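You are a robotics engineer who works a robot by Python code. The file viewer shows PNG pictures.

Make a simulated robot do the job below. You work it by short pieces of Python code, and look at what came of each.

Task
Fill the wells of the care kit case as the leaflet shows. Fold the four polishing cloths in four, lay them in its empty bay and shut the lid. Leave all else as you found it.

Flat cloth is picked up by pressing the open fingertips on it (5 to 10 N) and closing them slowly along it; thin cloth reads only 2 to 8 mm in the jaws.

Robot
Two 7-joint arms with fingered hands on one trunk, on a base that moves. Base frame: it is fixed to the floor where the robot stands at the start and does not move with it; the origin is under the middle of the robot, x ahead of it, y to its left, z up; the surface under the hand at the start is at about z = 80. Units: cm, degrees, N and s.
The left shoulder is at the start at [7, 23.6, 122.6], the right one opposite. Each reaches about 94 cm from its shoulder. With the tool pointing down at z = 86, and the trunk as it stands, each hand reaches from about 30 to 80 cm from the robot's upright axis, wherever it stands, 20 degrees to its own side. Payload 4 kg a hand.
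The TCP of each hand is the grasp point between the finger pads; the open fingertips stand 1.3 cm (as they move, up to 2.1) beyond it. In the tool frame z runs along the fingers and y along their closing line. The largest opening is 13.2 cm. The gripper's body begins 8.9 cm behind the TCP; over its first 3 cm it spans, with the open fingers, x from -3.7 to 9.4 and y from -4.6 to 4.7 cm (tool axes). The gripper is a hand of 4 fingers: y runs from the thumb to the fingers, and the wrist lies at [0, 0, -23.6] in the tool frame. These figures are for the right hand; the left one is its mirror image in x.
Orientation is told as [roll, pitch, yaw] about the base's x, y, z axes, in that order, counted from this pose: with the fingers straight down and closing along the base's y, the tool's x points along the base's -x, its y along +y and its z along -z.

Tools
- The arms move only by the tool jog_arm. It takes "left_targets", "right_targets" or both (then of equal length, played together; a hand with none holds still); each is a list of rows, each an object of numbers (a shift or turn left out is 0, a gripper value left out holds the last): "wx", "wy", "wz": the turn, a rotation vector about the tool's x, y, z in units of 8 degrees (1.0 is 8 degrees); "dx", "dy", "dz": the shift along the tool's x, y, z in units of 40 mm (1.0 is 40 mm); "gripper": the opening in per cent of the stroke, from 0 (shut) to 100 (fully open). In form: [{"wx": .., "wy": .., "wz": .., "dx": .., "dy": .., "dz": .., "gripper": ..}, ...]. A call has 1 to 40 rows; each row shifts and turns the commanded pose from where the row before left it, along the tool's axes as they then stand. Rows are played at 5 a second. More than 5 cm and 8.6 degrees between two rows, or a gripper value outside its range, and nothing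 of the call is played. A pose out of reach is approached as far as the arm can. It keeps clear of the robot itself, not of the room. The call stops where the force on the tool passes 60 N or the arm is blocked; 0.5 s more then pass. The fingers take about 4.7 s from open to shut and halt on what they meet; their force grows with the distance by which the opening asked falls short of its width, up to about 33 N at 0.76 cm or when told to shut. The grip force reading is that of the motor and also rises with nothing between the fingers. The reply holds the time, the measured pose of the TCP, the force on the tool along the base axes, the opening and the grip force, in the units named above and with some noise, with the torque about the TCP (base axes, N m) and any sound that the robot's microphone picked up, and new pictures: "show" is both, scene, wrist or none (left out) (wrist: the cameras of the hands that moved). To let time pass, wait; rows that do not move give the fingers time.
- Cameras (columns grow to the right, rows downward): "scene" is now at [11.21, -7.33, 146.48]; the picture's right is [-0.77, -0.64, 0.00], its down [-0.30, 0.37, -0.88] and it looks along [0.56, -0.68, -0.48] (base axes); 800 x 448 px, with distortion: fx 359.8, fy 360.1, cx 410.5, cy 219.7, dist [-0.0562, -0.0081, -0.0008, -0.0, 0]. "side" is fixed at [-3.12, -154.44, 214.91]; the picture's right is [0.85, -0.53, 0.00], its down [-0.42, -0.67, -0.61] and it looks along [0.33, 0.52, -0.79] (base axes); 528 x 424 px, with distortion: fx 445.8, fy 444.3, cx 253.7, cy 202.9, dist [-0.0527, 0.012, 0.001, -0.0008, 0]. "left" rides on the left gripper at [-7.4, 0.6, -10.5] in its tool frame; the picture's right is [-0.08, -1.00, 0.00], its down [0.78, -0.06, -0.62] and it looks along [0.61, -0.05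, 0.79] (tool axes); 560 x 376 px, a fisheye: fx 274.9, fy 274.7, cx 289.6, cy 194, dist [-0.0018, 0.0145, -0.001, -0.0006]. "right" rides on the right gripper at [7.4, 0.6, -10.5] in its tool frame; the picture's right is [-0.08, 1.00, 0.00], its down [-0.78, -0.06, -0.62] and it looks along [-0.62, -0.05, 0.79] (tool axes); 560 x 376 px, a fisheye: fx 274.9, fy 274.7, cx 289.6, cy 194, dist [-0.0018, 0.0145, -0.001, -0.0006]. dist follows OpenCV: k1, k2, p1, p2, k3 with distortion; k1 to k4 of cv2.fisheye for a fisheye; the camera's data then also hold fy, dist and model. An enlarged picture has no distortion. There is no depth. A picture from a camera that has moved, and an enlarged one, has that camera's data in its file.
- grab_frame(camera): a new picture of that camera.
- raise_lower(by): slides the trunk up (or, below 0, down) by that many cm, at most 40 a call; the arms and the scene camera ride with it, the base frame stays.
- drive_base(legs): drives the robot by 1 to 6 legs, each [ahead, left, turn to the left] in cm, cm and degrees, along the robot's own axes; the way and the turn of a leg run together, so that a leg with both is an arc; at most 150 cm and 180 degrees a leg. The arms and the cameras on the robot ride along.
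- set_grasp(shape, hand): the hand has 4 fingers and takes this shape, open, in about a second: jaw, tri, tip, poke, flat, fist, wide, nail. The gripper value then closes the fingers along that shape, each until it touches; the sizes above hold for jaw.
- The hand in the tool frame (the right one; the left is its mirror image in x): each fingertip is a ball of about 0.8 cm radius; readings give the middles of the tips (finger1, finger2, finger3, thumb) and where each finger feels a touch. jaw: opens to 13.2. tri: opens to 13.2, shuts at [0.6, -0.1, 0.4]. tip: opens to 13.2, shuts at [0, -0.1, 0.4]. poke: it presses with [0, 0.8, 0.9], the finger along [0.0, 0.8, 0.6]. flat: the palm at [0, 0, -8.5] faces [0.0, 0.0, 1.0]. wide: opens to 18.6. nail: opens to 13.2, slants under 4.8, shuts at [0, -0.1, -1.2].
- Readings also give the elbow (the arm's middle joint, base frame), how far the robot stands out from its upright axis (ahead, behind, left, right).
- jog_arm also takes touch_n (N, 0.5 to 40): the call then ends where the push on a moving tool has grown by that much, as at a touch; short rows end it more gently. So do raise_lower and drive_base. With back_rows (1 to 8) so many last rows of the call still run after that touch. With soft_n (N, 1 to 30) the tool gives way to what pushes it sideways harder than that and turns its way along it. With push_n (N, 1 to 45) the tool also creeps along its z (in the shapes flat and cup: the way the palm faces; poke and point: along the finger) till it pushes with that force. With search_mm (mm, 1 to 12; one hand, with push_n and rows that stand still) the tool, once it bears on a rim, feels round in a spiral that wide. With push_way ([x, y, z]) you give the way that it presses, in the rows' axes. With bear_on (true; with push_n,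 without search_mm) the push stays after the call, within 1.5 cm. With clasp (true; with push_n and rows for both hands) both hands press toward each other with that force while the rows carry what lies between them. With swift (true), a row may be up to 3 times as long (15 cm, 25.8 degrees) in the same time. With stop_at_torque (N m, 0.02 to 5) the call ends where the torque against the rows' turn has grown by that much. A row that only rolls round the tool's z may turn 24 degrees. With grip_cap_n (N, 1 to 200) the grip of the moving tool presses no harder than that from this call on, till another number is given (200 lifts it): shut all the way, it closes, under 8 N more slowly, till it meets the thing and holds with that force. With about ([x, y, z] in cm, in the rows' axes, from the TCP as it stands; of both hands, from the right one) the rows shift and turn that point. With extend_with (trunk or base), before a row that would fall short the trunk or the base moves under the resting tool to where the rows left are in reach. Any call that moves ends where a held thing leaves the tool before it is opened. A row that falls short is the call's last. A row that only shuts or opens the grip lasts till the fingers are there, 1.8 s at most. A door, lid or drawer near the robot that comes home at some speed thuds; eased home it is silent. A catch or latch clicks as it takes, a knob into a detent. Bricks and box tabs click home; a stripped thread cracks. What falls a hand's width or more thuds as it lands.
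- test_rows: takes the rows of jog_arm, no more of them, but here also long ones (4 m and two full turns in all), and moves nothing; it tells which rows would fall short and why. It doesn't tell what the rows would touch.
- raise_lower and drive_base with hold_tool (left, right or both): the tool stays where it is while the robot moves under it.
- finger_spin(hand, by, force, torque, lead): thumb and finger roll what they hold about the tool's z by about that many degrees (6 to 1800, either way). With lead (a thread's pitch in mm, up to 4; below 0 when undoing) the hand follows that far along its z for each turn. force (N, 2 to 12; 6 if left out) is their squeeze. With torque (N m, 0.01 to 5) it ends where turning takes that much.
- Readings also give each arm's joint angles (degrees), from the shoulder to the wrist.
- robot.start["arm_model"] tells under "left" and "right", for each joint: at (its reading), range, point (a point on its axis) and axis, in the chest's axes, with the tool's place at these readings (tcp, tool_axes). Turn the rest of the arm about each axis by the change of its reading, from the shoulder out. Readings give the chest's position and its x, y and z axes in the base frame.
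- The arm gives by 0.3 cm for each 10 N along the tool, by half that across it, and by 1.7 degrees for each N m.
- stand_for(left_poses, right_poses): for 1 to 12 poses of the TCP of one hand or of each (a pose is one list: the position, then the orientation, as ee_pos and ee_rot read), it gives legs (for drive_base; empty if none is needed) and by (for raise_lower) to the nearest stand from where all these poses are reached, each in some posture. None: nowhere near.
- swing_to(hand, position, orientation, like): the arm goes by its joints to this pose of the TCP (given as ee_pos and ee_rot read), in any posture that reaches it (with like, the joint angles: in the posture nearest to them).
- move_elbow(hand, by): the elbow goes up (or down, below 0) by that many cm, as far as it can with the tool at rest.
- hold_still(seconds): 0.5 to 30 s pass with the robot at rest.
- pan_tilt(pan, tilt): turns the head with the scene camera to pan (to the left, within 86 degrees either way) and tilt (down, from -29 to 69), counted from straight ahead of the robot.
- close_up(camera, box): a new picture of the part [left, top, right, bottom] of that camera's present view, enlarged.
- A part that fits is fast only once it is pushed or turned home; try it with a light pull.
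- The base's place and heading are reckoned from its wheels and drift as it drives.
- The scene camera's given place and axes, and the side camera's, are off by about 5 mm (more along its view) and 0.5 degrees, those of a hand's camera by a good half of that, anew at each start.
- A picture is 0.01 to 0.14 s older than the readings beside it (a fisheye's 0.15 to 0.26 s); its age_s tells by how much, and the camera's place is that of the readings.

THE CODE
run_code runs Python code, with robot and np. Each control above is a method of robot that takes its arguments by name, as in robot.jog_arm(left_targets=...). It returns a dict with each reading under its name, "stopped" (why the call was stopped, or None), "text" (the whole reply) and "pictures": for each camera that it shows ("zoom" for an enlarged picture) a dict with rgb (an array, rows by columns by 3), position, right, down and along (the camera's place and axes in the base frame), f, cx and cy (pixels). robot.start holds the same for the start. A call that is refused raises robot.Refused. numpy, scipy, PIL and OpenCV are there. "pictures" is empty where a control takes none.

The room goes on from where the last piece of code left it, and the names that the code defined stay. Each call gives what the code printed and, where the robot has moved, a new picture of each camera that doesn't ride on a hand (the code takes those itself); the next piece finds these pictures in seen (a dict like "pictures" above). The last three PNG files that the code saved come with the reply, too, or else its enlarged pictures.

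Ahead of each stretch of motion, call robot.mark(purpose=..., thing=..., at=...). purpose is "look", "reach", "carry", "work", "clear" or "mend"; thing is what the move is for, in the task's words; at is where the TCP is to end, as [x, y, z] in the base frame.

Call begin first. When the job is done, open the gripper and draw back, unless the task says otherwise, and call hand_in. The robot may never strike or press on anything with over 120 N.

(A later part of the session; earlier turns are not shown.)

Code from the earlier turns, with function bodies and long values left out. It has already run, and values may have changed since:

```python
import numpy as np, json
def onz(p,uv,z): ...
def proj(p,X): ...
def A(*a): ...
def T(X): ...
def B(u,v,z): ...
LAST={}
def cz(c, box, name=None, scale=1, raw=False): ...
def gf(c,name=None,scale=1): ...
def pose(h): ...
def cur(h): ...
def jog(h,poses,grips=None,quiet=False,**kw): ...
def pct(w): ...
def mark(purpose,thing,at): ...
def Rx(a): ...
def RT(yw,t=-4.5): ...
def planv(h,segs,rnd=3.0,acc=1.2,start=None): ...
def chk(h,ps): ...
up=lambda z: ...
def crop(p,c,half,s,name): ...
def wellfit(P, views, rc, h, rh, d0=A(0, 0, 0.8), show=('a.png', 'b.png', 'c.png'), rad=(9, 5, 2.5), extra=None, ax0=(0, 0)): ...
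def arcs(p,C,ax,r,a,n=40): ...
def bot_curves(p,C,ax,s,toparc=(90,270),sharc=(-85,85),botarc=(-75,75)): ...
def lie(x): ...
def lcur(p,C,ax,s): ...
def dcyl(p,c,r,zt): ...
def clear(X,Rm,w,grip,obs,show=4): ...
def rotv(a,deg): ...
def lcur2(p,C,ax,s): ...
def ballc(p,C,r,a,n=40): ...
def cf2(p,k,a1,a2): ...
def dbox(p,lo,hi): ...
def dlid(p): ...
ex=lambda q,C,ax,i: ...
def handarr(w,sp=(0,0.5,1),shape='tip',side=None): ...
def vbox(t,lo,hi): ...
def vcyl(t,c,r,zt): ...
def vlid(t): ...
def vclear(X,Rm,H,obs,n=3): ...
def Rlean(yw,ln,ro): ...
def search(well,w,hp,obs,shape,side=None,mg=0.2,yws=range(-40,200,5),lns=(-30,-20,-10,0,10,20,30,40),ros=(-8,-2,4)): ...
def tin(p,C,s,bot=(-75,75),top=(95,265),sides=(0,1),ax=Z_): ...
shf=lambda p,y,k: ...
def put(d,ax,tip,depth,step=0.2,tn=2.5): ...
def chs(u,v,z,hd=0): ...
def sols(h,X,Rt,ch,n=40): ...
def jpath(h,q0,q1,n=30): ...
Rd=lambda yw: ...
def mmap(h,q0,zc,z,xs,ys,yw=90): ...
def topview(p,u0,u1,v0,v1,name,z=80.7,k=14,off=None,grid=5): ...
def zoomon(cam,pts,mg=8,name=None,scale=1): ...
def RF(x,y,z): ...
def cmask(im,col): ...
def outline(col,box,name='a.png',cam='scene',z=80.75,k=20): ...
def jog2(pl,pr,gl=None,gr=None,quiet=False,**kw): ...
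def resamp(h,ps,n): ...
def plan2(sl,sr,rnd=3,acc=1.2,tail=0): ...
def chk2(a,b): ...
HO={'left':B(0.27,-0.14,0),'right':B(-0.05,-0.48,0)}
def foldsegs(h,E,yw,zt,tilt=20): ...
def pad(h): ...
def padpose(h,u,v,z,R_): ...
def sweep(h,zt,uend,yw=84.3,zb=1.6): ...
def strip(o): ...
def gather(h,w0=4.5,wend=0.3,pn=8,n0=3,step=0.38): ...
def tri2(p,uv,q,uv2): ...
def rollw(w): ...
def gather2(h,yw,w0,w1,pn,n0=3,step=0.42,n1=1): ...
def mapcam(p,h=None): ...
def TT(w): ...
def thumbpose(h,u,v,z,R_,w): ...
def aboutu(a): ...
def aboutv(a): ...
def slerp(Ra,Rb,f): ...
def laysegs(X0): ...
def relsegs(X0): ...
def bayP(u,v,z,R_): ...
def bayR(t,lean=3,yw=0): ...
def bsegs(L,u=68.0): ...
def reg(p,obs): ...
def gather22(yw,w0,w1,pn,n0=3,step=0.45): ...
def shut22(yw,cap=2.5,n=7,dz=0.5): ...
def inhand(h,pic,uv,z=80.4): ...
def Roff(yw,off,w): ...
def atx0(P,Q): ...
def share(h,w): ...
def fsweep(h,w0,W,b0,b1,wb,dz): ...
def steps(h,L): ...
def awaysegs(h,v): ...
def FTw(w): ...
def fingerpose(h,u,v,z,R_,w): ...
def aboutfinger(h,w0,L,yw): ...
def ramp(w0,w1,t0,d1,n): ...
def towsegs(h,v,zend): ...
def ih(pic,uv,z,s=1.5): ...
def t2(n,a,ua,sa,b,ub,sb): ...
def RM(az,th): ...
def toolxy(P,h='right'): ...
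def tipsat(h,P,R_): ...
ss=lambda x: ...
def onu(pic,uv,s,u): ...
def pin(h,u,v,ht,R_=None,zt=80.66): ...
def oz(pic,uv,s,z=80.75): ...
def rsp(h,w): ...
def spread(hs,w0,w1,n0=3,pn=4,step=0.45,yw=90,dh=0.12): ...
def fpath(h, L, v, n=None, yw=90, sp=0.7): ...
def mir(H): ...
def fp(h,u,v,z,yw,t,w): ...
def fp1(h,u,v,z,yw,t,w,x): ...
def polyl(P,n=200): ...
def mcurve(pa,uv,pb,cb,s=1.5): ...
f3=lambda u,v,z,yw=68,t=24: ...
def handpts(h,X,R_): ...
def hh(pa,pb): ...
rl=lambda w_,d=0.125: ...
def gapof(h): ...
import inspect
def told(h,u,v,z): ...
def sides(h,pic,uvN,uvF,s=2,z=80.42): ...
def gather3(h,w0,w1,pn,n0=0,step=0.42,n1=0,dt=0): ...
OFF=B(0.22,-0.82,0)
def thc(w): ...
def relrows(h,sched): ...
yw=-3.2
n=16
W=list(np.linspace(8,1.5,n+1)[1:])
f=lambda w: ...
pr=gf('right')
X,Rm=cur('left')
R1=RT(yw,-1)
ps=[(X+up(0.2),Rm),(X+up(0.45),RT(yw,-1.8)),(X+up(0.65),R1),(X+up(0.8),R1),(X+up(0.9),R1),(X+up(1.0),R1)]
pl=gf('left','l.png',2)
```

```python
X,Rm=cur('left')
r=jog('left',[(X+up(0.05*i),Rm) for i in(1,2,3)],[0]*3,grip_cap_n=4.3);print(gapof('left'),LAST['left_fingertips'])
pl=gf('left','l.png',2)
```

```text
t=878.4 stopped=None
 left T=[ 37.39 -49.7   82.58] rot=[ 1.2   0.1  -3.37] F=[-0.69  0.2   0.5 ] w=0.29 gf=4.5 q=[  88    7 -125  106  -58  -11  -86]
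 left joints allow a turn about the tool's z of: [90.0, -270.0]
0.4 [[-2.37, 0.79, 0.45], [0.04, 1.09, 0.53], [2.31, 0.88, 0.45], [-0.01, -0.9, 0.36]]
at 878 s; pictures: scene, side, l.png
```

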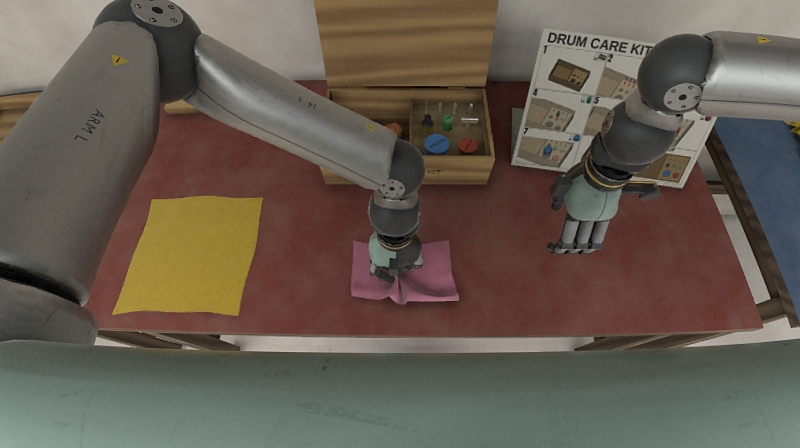

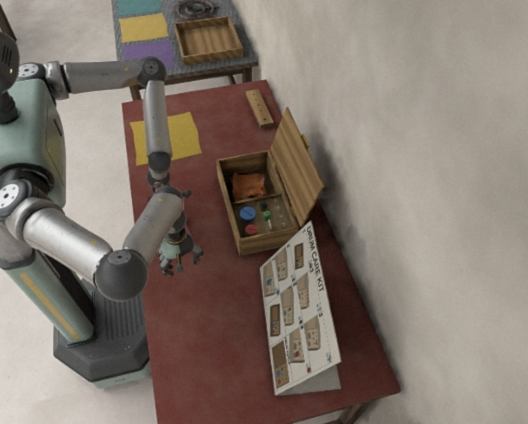

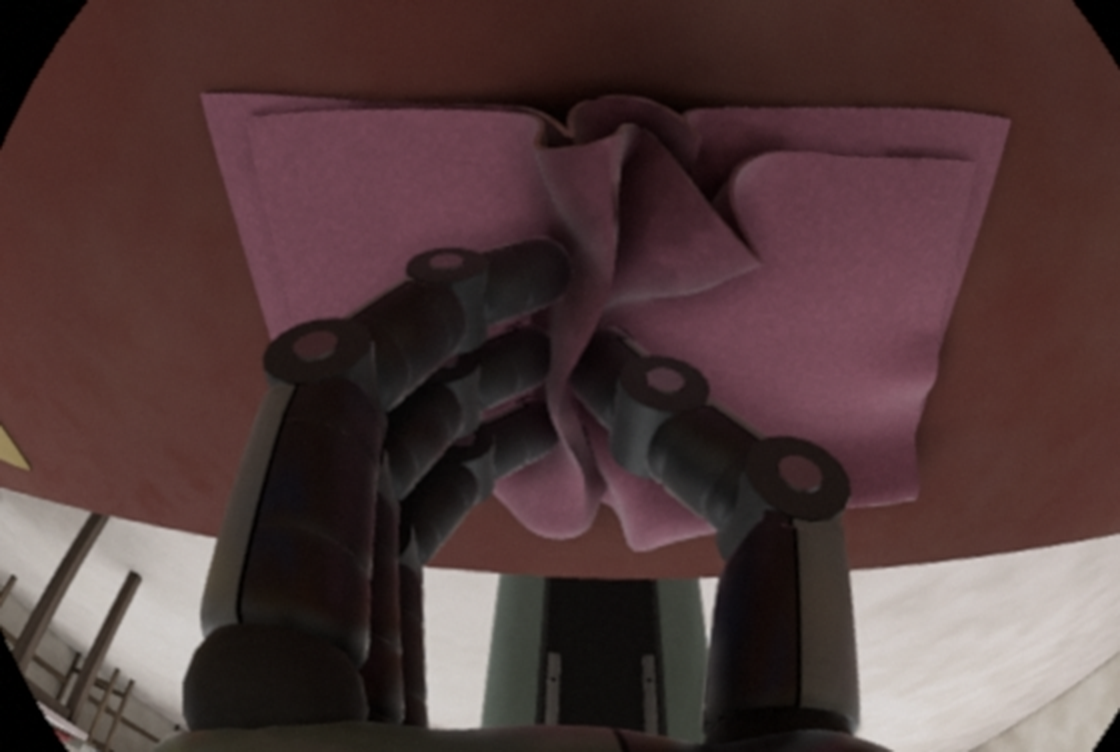

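```python
X,Rm=cur('left');mark('work','pink polishing cloth',X+up(14))
ps=planv('left',[(X+up(6),Rm,0.8)],acc=0.15)
r=jog('left',ps);print(len(ps),gapof('left'),LAST['left_fingertips'])
pl=gf('left','l.png',2)
z4=zoomon('right',[B(28,-36,80.7),B(46,-62,80.7),B(28,-62,90),B(46,-36,90)],name='rz.png')
z3=zoomon('scene',[B(28,-32,80.7),B(50,-66,80.7),B(28,-66,80.7),B(50,-32,80.7)],name='sz.png')
```

```text
t=881.0 stopped=None
 left T=[ 37.42 -49.73  88.53] rot=[ 1.2   0.1  -3.37] F=[-1.01 -0.11  0.2 ] w=0.26 gf=4.3 q=[  94    9 -120  113  -62   -7  -82]
 left joints allow a turn about the tool's z of: [100.0, -260.0]
12 0.4 [[-2.37, 0.79, 0.45], [0.04, 1.09, 0.53], [2.31, 0.88, 0.45], [-0.01, -0.9, 0.36]]
at 881 s; pictures: scene, side, l.png, rz.png, sz.png
```

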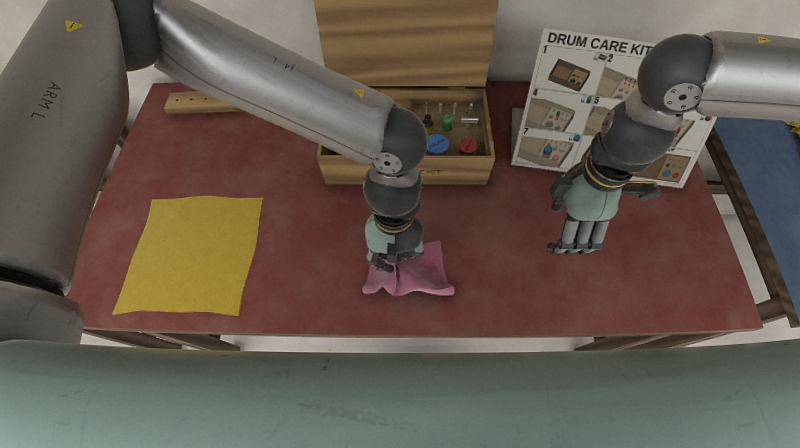

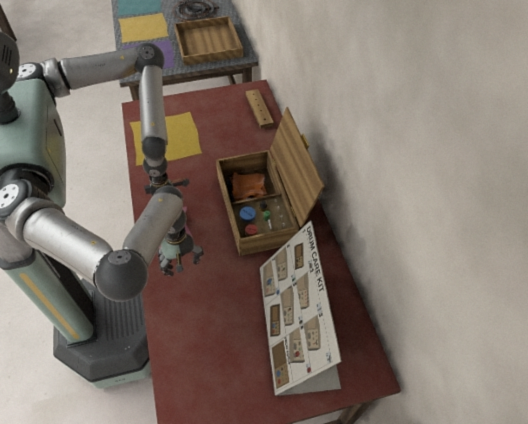

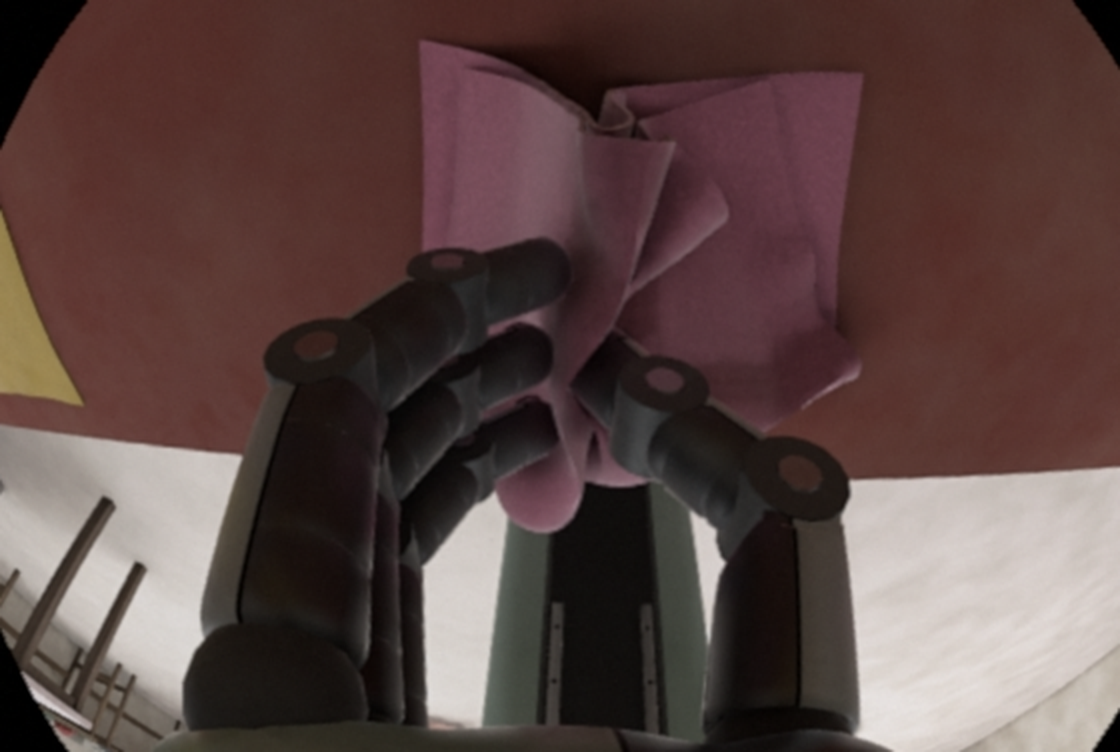

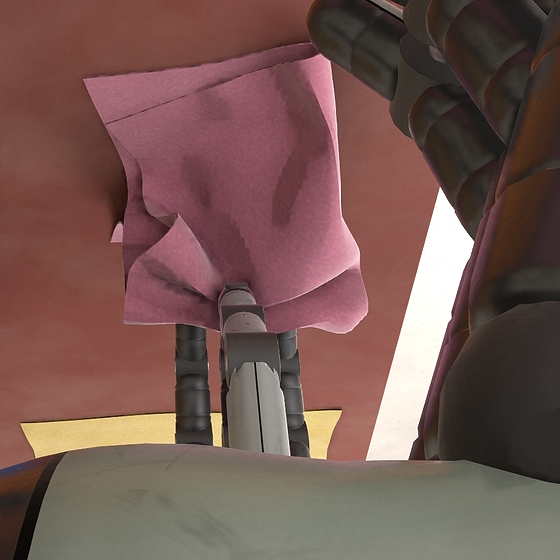

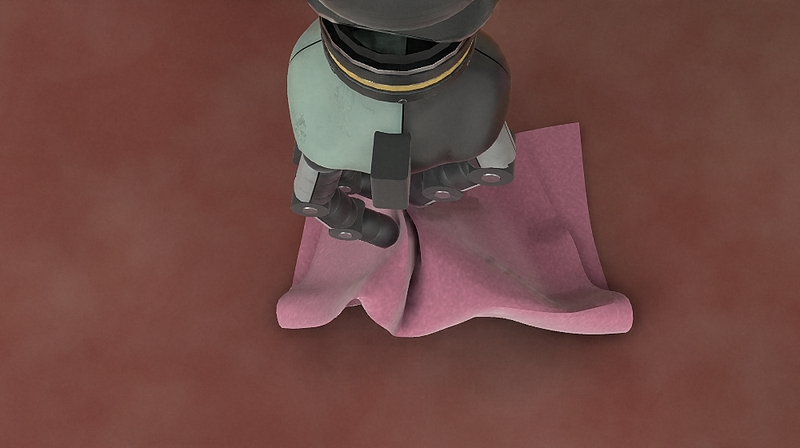

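```python
X,Rm=cur('left')
ps=planv('left',[(X+up(10),Rm,1.1)],acc=0.2)
r=jog('left',ps+[ps[-1]]*2);print(len(ps),gapof('left'),LAST['left_fingertips'])
pl=gf('left','l.png',2)
z4=zoomon('right',[B(27,-46,80.7),B(47,-54,80.7),B(27,-54,102),B(47,-46,102)],name='rz.png')
z3=zoomon('scene',[B(28,-38,80.7),B(46,-60,80.7),B(28,-60,100),B(46,-38,100)],name='sz.png')
```

```text
t=884.5 stopped=None
 left T=[ 37.47 -49.69  98.55] rot=[ 1.2   0.1  -3.37] F=[-0.57  0.13  0.  ] w=0.26 gf=4.3 q=[ 105   12 -112  121  -68    4  -77]
 left joints allow a turn about the tool's z of: [100.0, -250.0]
14 0.4 [[-2.37, 0.79, 0.45], [0.04, 1.09, 0.53], [2.31, 0.88, 0.45], [-0.01, -0.9, 0.36]]
at 886 s; pictures: scene, side, l.png, rz.png, sz.png
```

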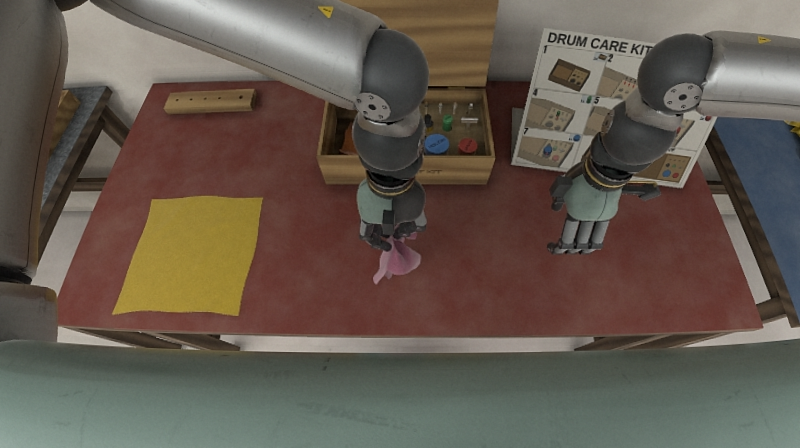

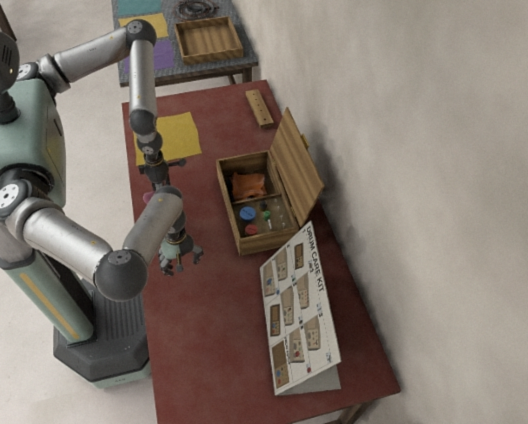

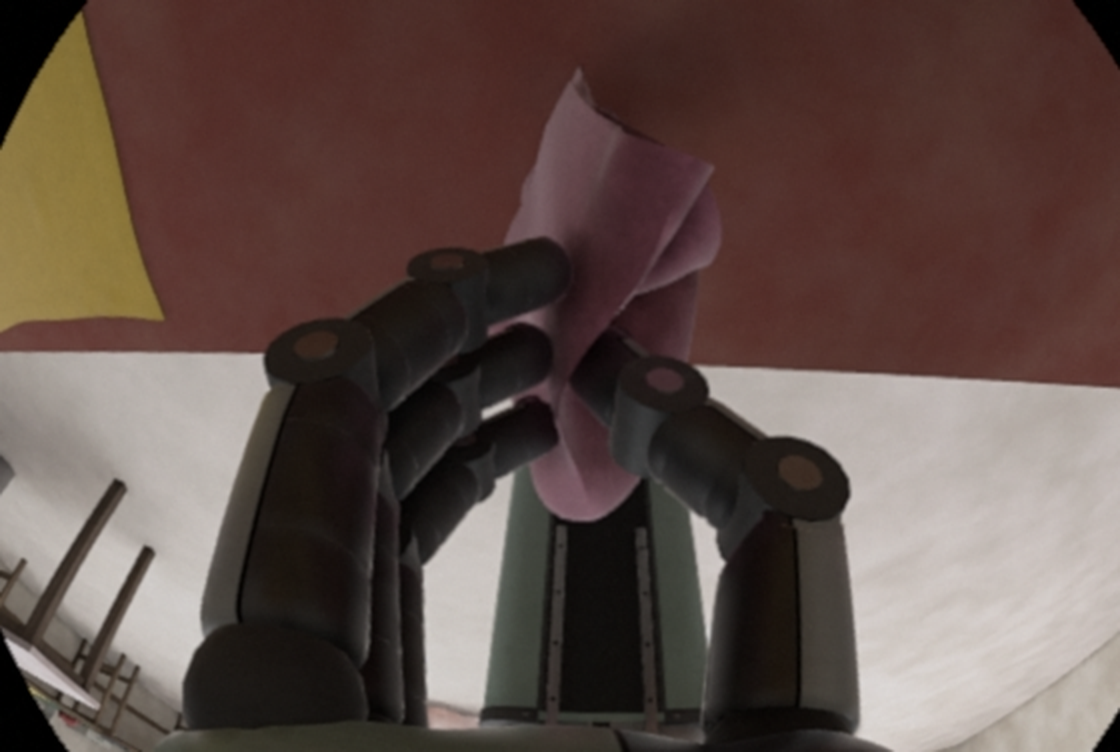

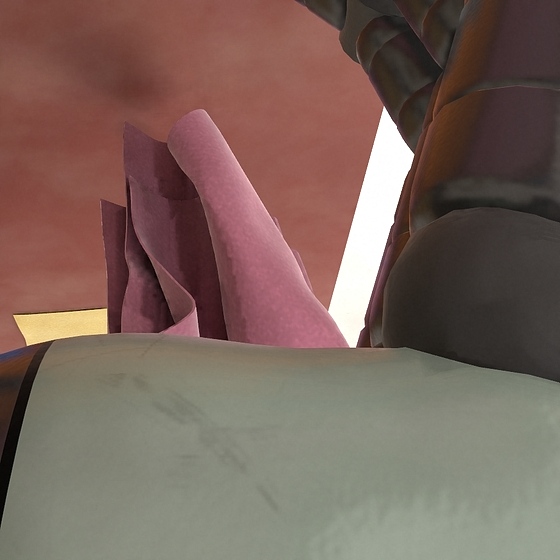

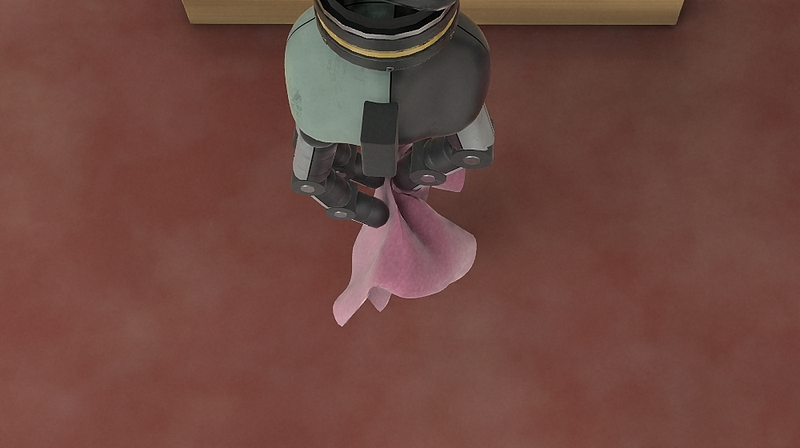

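```python
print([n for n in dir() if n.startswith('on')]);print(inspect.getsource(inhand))
def onv(p,uv,v):
    P0=onz(p,uv,80.);C=np.array(p['position']);a=T(C);b=T(P0);t=(v-a[1])/(b[1]-a[1]);return (a+(b-a)*t).round(1)
mr=mapcam(z4,'right')
for n,uv in(('thumb side inner corner',(125,122)),('thumb side outer corner',(130,175)),('finger side corner',(102,199)),('fold end',(195,110))): print(n,[onv(mr,uv,v) for v in(-48.5,-50,-52)])
print('pinch',T(pose('left')[0]-OFF-HO['left'])+A(0,0,-0.1))
z5=zoomon('side',[B(27,-40,80.7),B(47,-60,80.7),B(27,-60,102),B(47,-40,102)],name='side.png')
z6=cz('left',[230,15,380,165],'lz.png')
```

```text
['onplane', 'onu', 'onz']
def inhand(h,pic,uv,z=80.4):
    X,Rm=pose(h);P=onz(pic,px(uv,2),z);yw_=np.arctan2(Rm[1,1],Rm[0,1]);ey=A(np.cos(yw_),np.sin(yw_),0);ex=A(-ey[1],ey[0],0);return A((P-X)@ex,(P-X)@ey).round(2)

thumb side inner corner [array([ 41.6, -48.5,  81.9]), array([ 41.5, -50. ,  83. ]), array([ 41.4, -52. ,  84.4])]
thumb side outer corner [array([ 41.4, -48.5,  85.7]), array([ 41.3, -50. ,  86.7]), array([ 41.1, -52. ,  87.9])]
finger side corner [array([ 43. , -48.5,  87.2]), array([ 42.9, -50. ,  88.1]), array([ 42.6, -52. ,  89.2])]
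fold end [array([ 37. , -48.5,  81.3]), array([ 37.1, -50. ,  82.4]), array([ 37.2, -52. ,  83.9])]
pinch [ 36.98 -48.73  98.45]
at 886 s; pictures: side.png, lz.png
```

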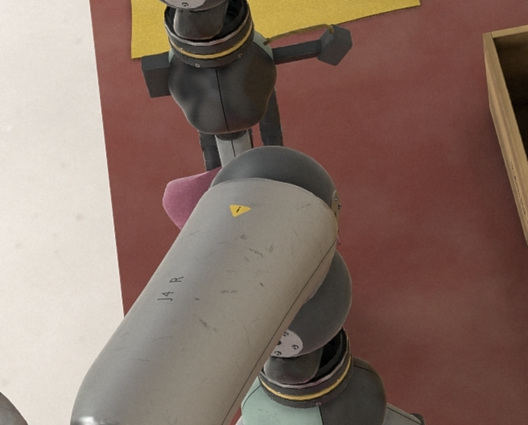

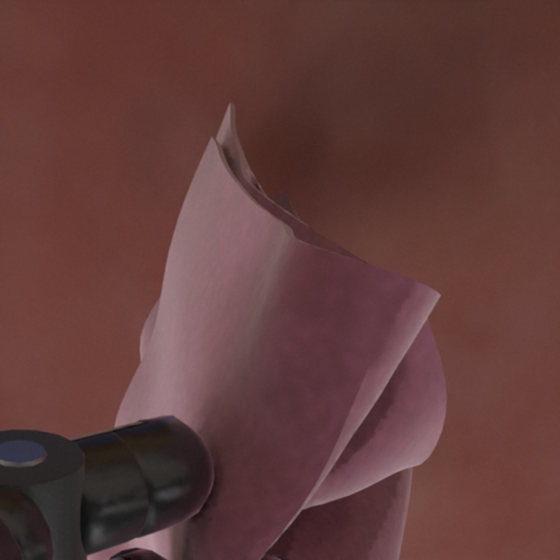

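```python
def pL(u,v,ht,t,y=None): R_=RT(yw if y is None else y,t);return pin('left',u,v,ht,R_),R_
segs=[(*pL(36.6,-53.5,16.6,0),1.2),(*pL(36.8,-53.2,14.6,0),0.9),(*pL(39.3,-50.0,11.6,2),0.9)]
ps=planv('left',segs,rnd=1.2,acc=0.4);print(len(ps),chk('left',ps),min(hh(x,cur('right'))[0] for x in ps))
mark('mend','pink polishing cloth',pL(39.3,-40,1.6,18)[0])
r=jog('left',ps+[ps[-1]]);print(gapof('left'))
pl=gf('left','l.png',2)
z4=zoomon('right',[B(27,-46,80.7),B(49,-60,80.7),B(27,-54,96),B(49,-46,96)],name='rz.png')
z3=zoomon('scene',[B(28,-40,80.7),B(48,-62,80.7),B(28,-62,94),B(48,-40,94)],name='sz.png')
```

```text
14 True 14.6
t=888.9 stopped=None
 left T=[ 39.7  -50.94  92.36] rot=[-1.8   0.1  -3.47] F=[-0.98 -0.21  0.5 ] w=0.26 gf=4.5 q=[  98   12 -117  113  -62   -2  -84]
 left joints allow a turn about the tool's z of: [100.0, -260.0]
0.4
at 889 s; pictures: scene, side, l.png, rz.png, sz.png
```

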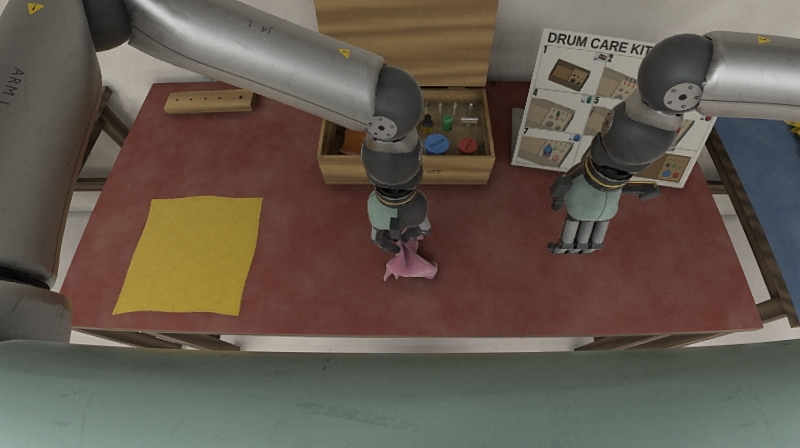

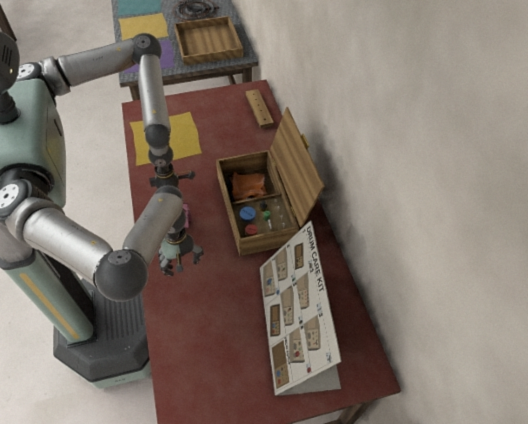

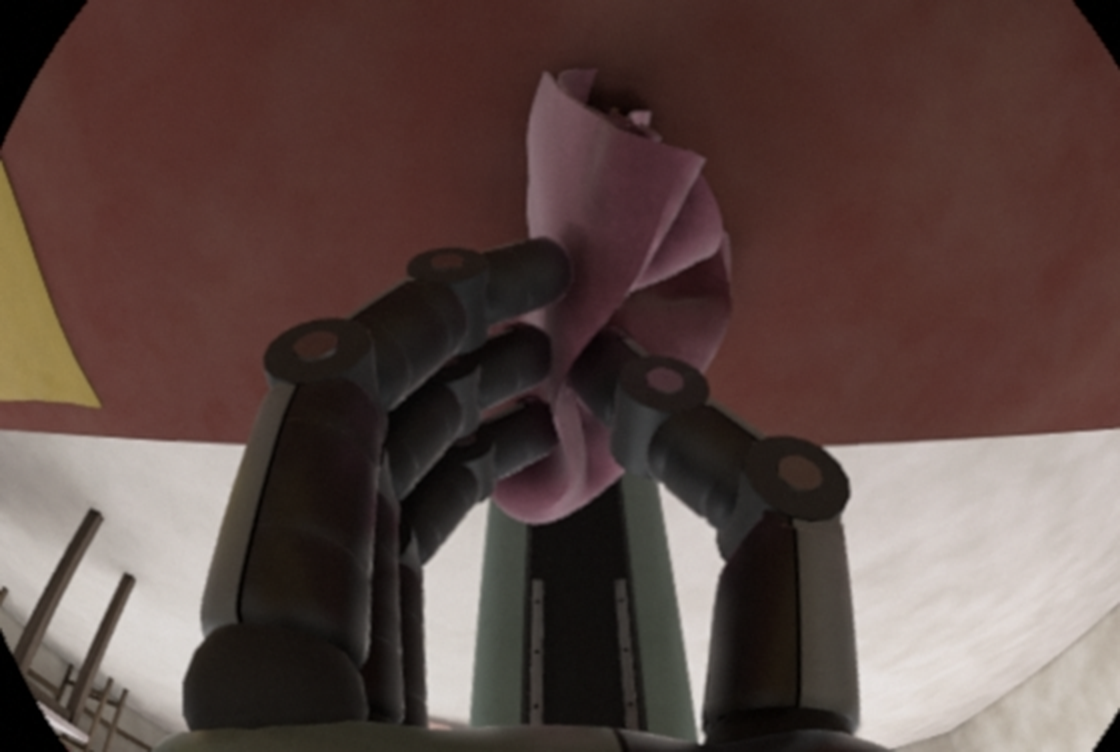

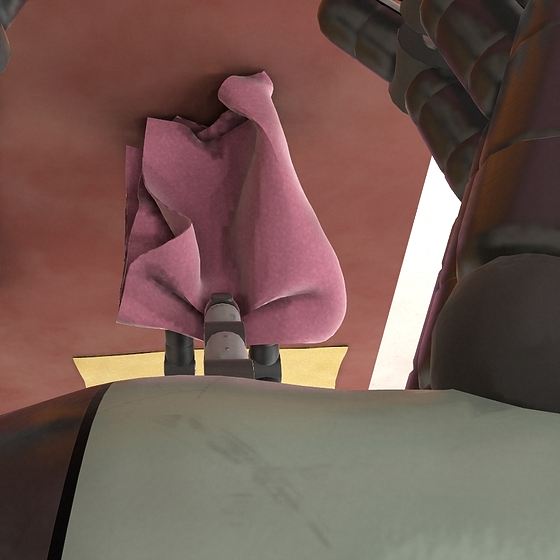

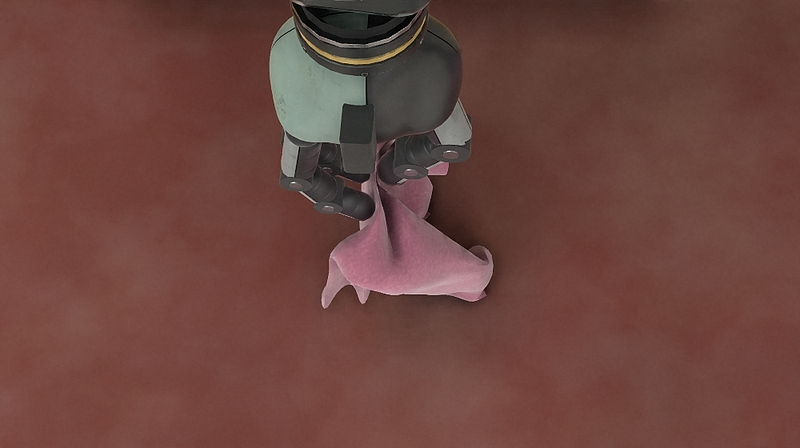

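```python
segs=[(*pL(39.6,-46.5,9.0,6),1.1),(*pL(39.6,-40.5,5.0,12),1.2),(*pL(39.6,-36,3.2,15),1.1)]
ps=planv('left',segs,rnd=1.5,acc=0.4);print(len(ps),chk('left',ps))
r=jog('left',ps+[ps[-1]]);print(gapof('left'))
pl=gf('left','l.png',2)
z4=zoomon('right',[B(29,-33,80.7),B(49,-56,80.7),B(29,-56,86),B(49,-33,86)],name='rz.png')
z3=zoomon('scene',[B(28,-30,80.7),B(48,-56,80.7),B(28,-56,86),B(48,-30,86)],name='sz.png')
```

```text
17 True
t=893.0 stopped=None
 left T=[ 40.1  -36.74  83.98] rot=[-14.7    0.1   -3.27] F=[-0.69  0.2   0.3 ] w=0.26 gf=4.8 q=[  86   45 -122  115  -45  -10 -121]
 left joints allow a turn about the tool's z of: [60.0, -300.0]
0.4
at 893 s; pictures: scene, side, l.png, rz.png, sz.png
```

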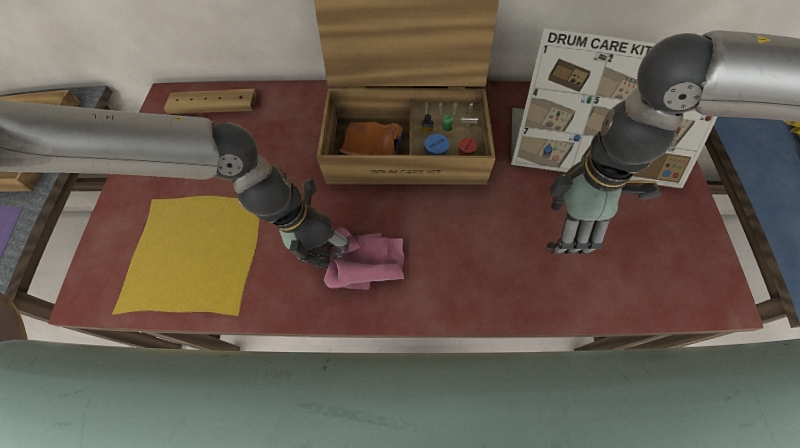

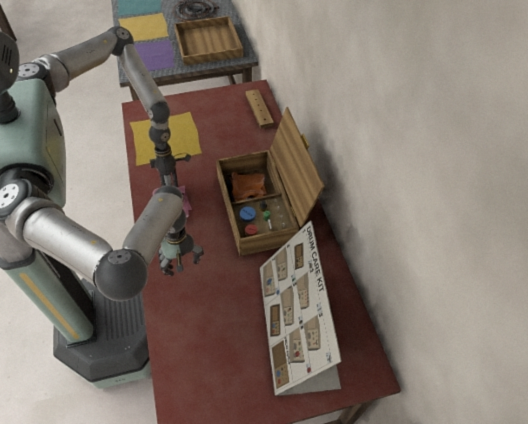

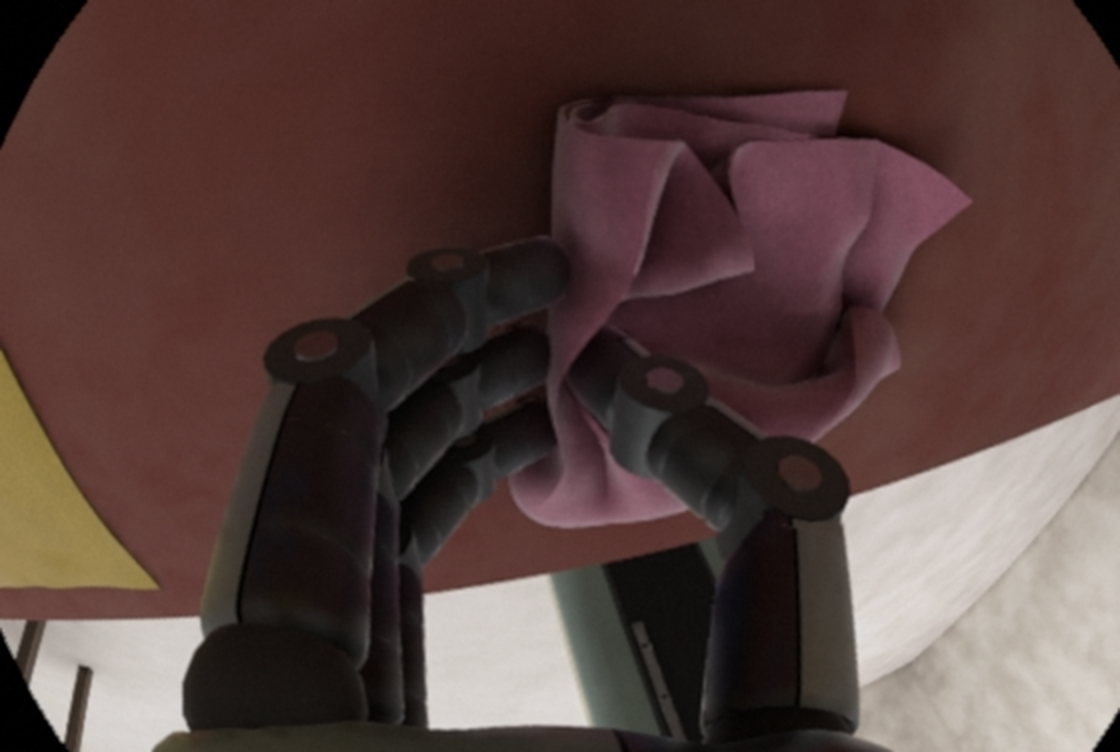

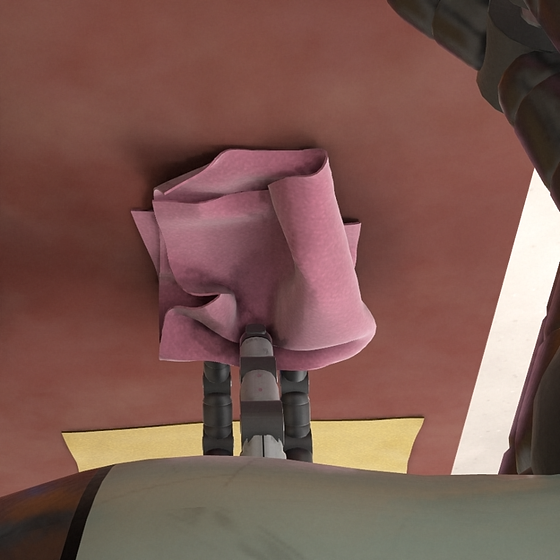

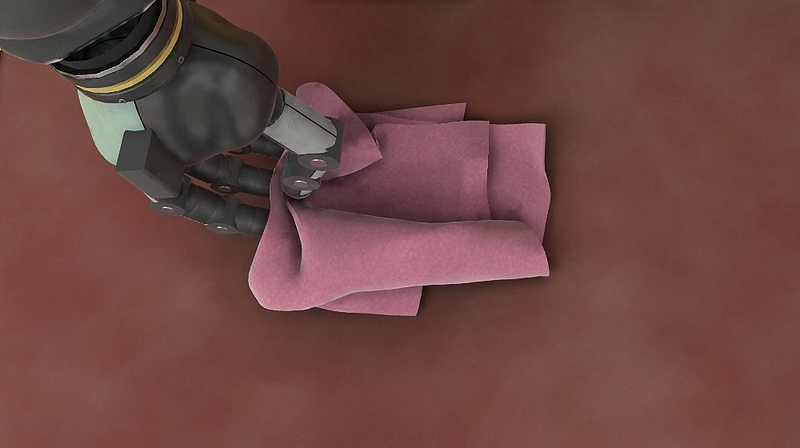

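```python
zl=cz('left',[370,80,500,240],'lz.png')
zr=zoomon('right',[B(32,-46,80.7),B(47,-53,80.7),B(32,-53,84),B(47,-46,84)],name='rz.png',mg=4)
zs=zoomon('scene',[B(31,-42,80.7),B(46,-55,80.7),B(31,-55,84),B(46,-42,84)],name='sz.png',mg=3)
```

```text
at 893 s; pictures: lz.png, rz.png, sz.png
```

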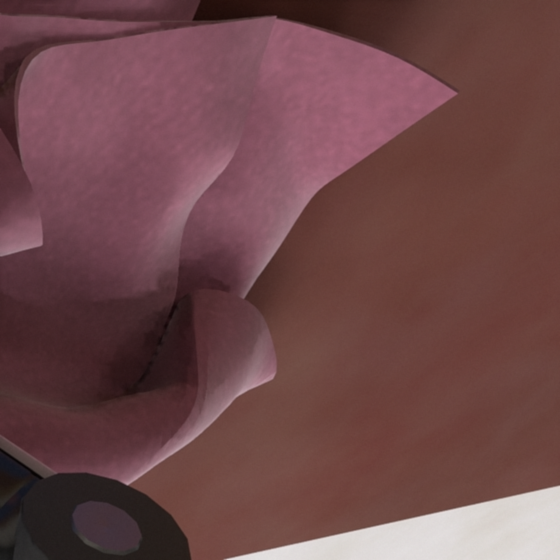

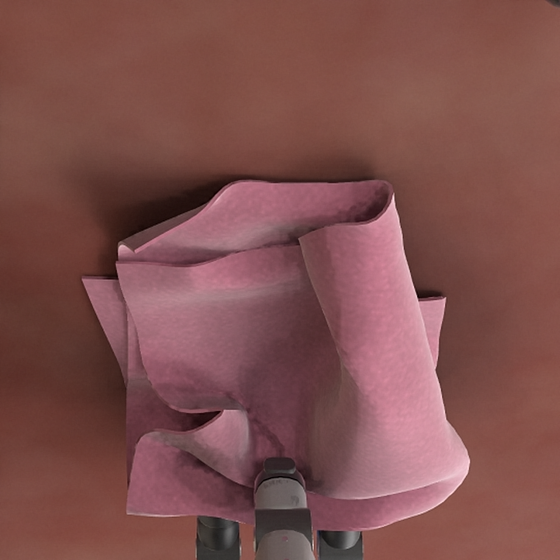

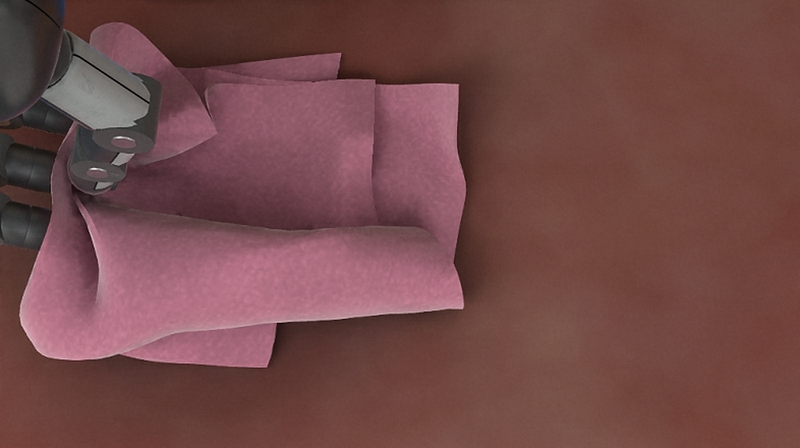

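```python
ml=mapcam(zl,'left');mr=mapcam(zr,'right');ms=mapcam(zs)
t2('B inner',mr,(120,243),1,ms,(458,84),1);t2('B inner',ml,(458,93),1,ms,(458,84),1);t2('B inner',ml,(458,93),1,mr,(120,243),1)
t2('B outer',mr,(118,262),1,ms,(375,79),1);t2('B outer',ml,(275,17),1,mr,(118,262),1)
t2('kink',mr,(235,182),1,ms,(466,185),1);t2('kink',mr,(235,182),1,ml,(318,189),1)
t2('tube near',mr,(392,195),1,ms,(464,305),1);t2('tube near',mr,(392,195),1,ml,(275,375),1)
t2('tube top',mr,(360,222),1,ms,(456,266),1);t2('tube top',mr,(360,222),1,ml,(268,325),1)
t2('tube far',mr,(300,237),1,ms,(420,227),1);t2('tube far',mr,(300,237),1,ml,(195,291),1)
t2('C',mr,(446,296),1,ms,(267,367),1);t2('D',mr,(82,277),1,ms,(342,53),1)
t2('nose',mr,(470,465),1,ms,(55,358),1)
```

```text
B inner [ 44.05 -49.67  82.69] 0.47
B inner [ 43.57 -49.86  83.07] 0.21
B inner [ 43.54 -49.97  83.  ] 0.46
B outer [ 44.56 -46.48  81.15] 0.08
B outer [ 44.63 -46.6   81.21] 0.09
kink [ 40.35 -50.01  80.86] 0.18
kink [ 40.34 -50.18  80.99] 0.36
tube near [ 35.41 -49.93  81.67] 0.27
tube near [ 35.47 -50.57  82.15] 0.29
tube top [ 36.5  -49.69  82.44] 0.14
tube top [ 36.48 -49.45  82.26] 1.03
tube far [ 38.39 -48.29  81.86] 0.29
tube far [ 38.38 -47.45  81.26] 0.01
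C [ 33.34 -42.77  80.72] 0.22
D [ 46.   -45.1   80.71] 0.17
nose [ 32.62 -35.7   83.27] 0.07
at 893 s; pictures: none, as the robot has not moved
```

```python
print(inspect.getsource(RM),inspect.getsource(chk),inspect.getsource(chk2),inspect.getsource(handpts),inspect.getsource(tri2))
for az in(0,90):
    for th in(60,):
        try: Rm=RM(az,th);print(az,th,'x',T(Rm[:,0]),'y',T(Rm[:,1]),'z',T(Rm[:,2]))
        except Exception as e: print(e)
```

```text
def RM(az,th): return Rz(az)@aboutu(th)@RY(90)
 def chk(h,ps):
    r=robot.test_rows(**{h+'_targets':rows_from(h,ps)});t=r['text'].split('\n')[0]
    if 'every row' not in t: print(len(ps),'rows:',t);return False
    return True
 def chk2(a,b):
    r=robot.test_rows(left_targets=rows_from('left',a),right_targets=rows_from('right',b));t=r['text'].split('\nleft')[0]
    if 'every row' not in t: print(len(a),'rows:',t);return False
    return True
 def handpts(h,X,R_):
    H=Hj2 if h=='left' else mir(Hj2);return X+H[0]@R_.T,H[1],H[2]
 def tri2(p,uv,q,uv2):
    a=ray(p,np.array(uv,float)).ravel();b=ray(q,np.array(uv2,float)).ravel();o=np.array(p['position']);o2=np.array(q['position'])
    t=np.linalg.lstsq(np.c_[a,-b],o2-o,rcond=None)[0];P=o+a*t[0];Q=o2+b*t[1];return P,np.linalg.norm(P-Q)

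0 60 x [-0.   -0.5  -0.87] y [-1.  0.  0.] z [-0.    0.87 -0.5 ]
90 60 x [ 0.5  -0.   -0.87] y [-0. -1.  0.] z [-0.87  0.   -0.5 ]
at 893 s; pictures: none, as the robot has not moved
```

```python
segs=[(*pL(39.5,-40.5,6.0,10),1.1),(*pL(39,-44.5,12,3),1.3),(*pL(39,-46,27,0),1.5)]
a=planv('left',segs,rnd=3,acc=0.35)
RP=RM(0,62);XP=told('right',38,-65,95)
b=planv('right',[(XP,RP,2.0)],acc=0.4)
n=max(len(a),len(b))+2;a+=[a[-1]]*(n-len(a));b=resamp('right',b,n-2)+[b[-1]]*2
print(n,chk2(a,b),min(hh(x,y)[0] for x,y in zip(a,b)))
P_,rad,nm=handpts('right',XP,RP);print((P_[:,2]-rad).min(),T(XP-RP[:,2]*23.6))
```

```text
26 True 16.31
90.6601462801699 [ 38.17 -87.14 106.08]
at 893 s; pictures: scene, side
```

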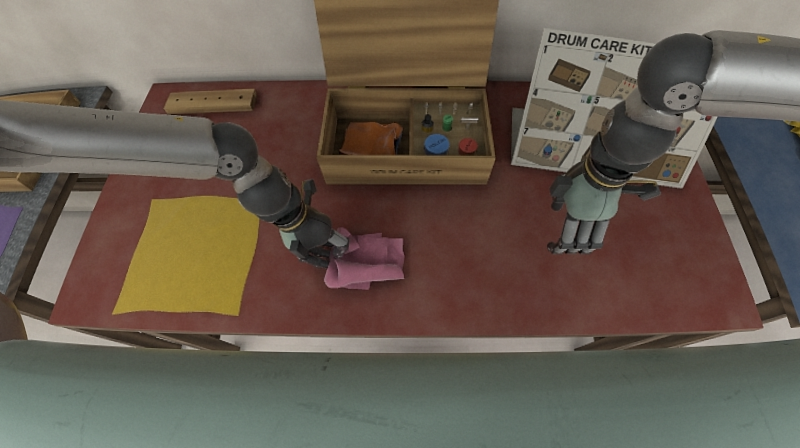

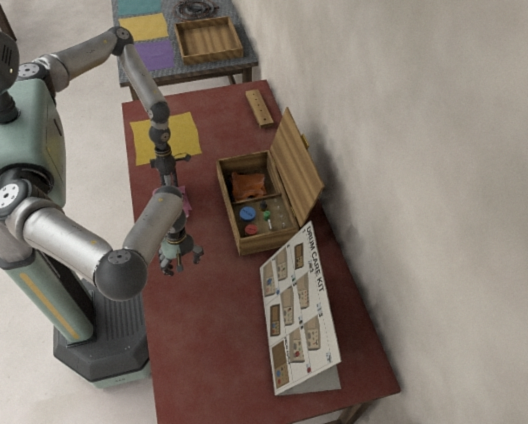

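```python
mark('mend','pink polishing cloth',a[-1][0])
r=jog2(a,b,[None]*n,[pct(4.5)]*n);print(gapof('left'),T(A(*LAST['right_elbow'])))
p=gf('right','r.png',2)
zs=zoomon('scene',[B(30,-40,90),B(46,-58,90),B(30,-58,108),B(46,-40,108)],name='sz.png',mg=3)
pl=gf('left','l.png',2)
```

```text
t=898.4 stopped=None
 left T=[ 39.45 -46.96 107.75] rot=[-0.1  -0.1  -3.47] F=[-0.69  0.52  0.3 ] w=0.26 gf=3.7 q=[ 117   21 -108  124  -69   17  -81]
 right T=[ 38.17 -66.63  94.88] rot=[  0.   -62.    90.13] F=[ 0.42  0.66 -0.2 ] w=4.48 gf=0.0 q=[  80   71 -123  116  -13   30  -48]
 left joints allow a turn about the tool's z of: [90.0, -250.0]
 right joints allow a turn about the tool's z of: [220.0, -130.0]
0.4 [  19.74 -107.99  128.91]
at 899 s; pictures: scene, side, r.png, sz.png, l.png
```

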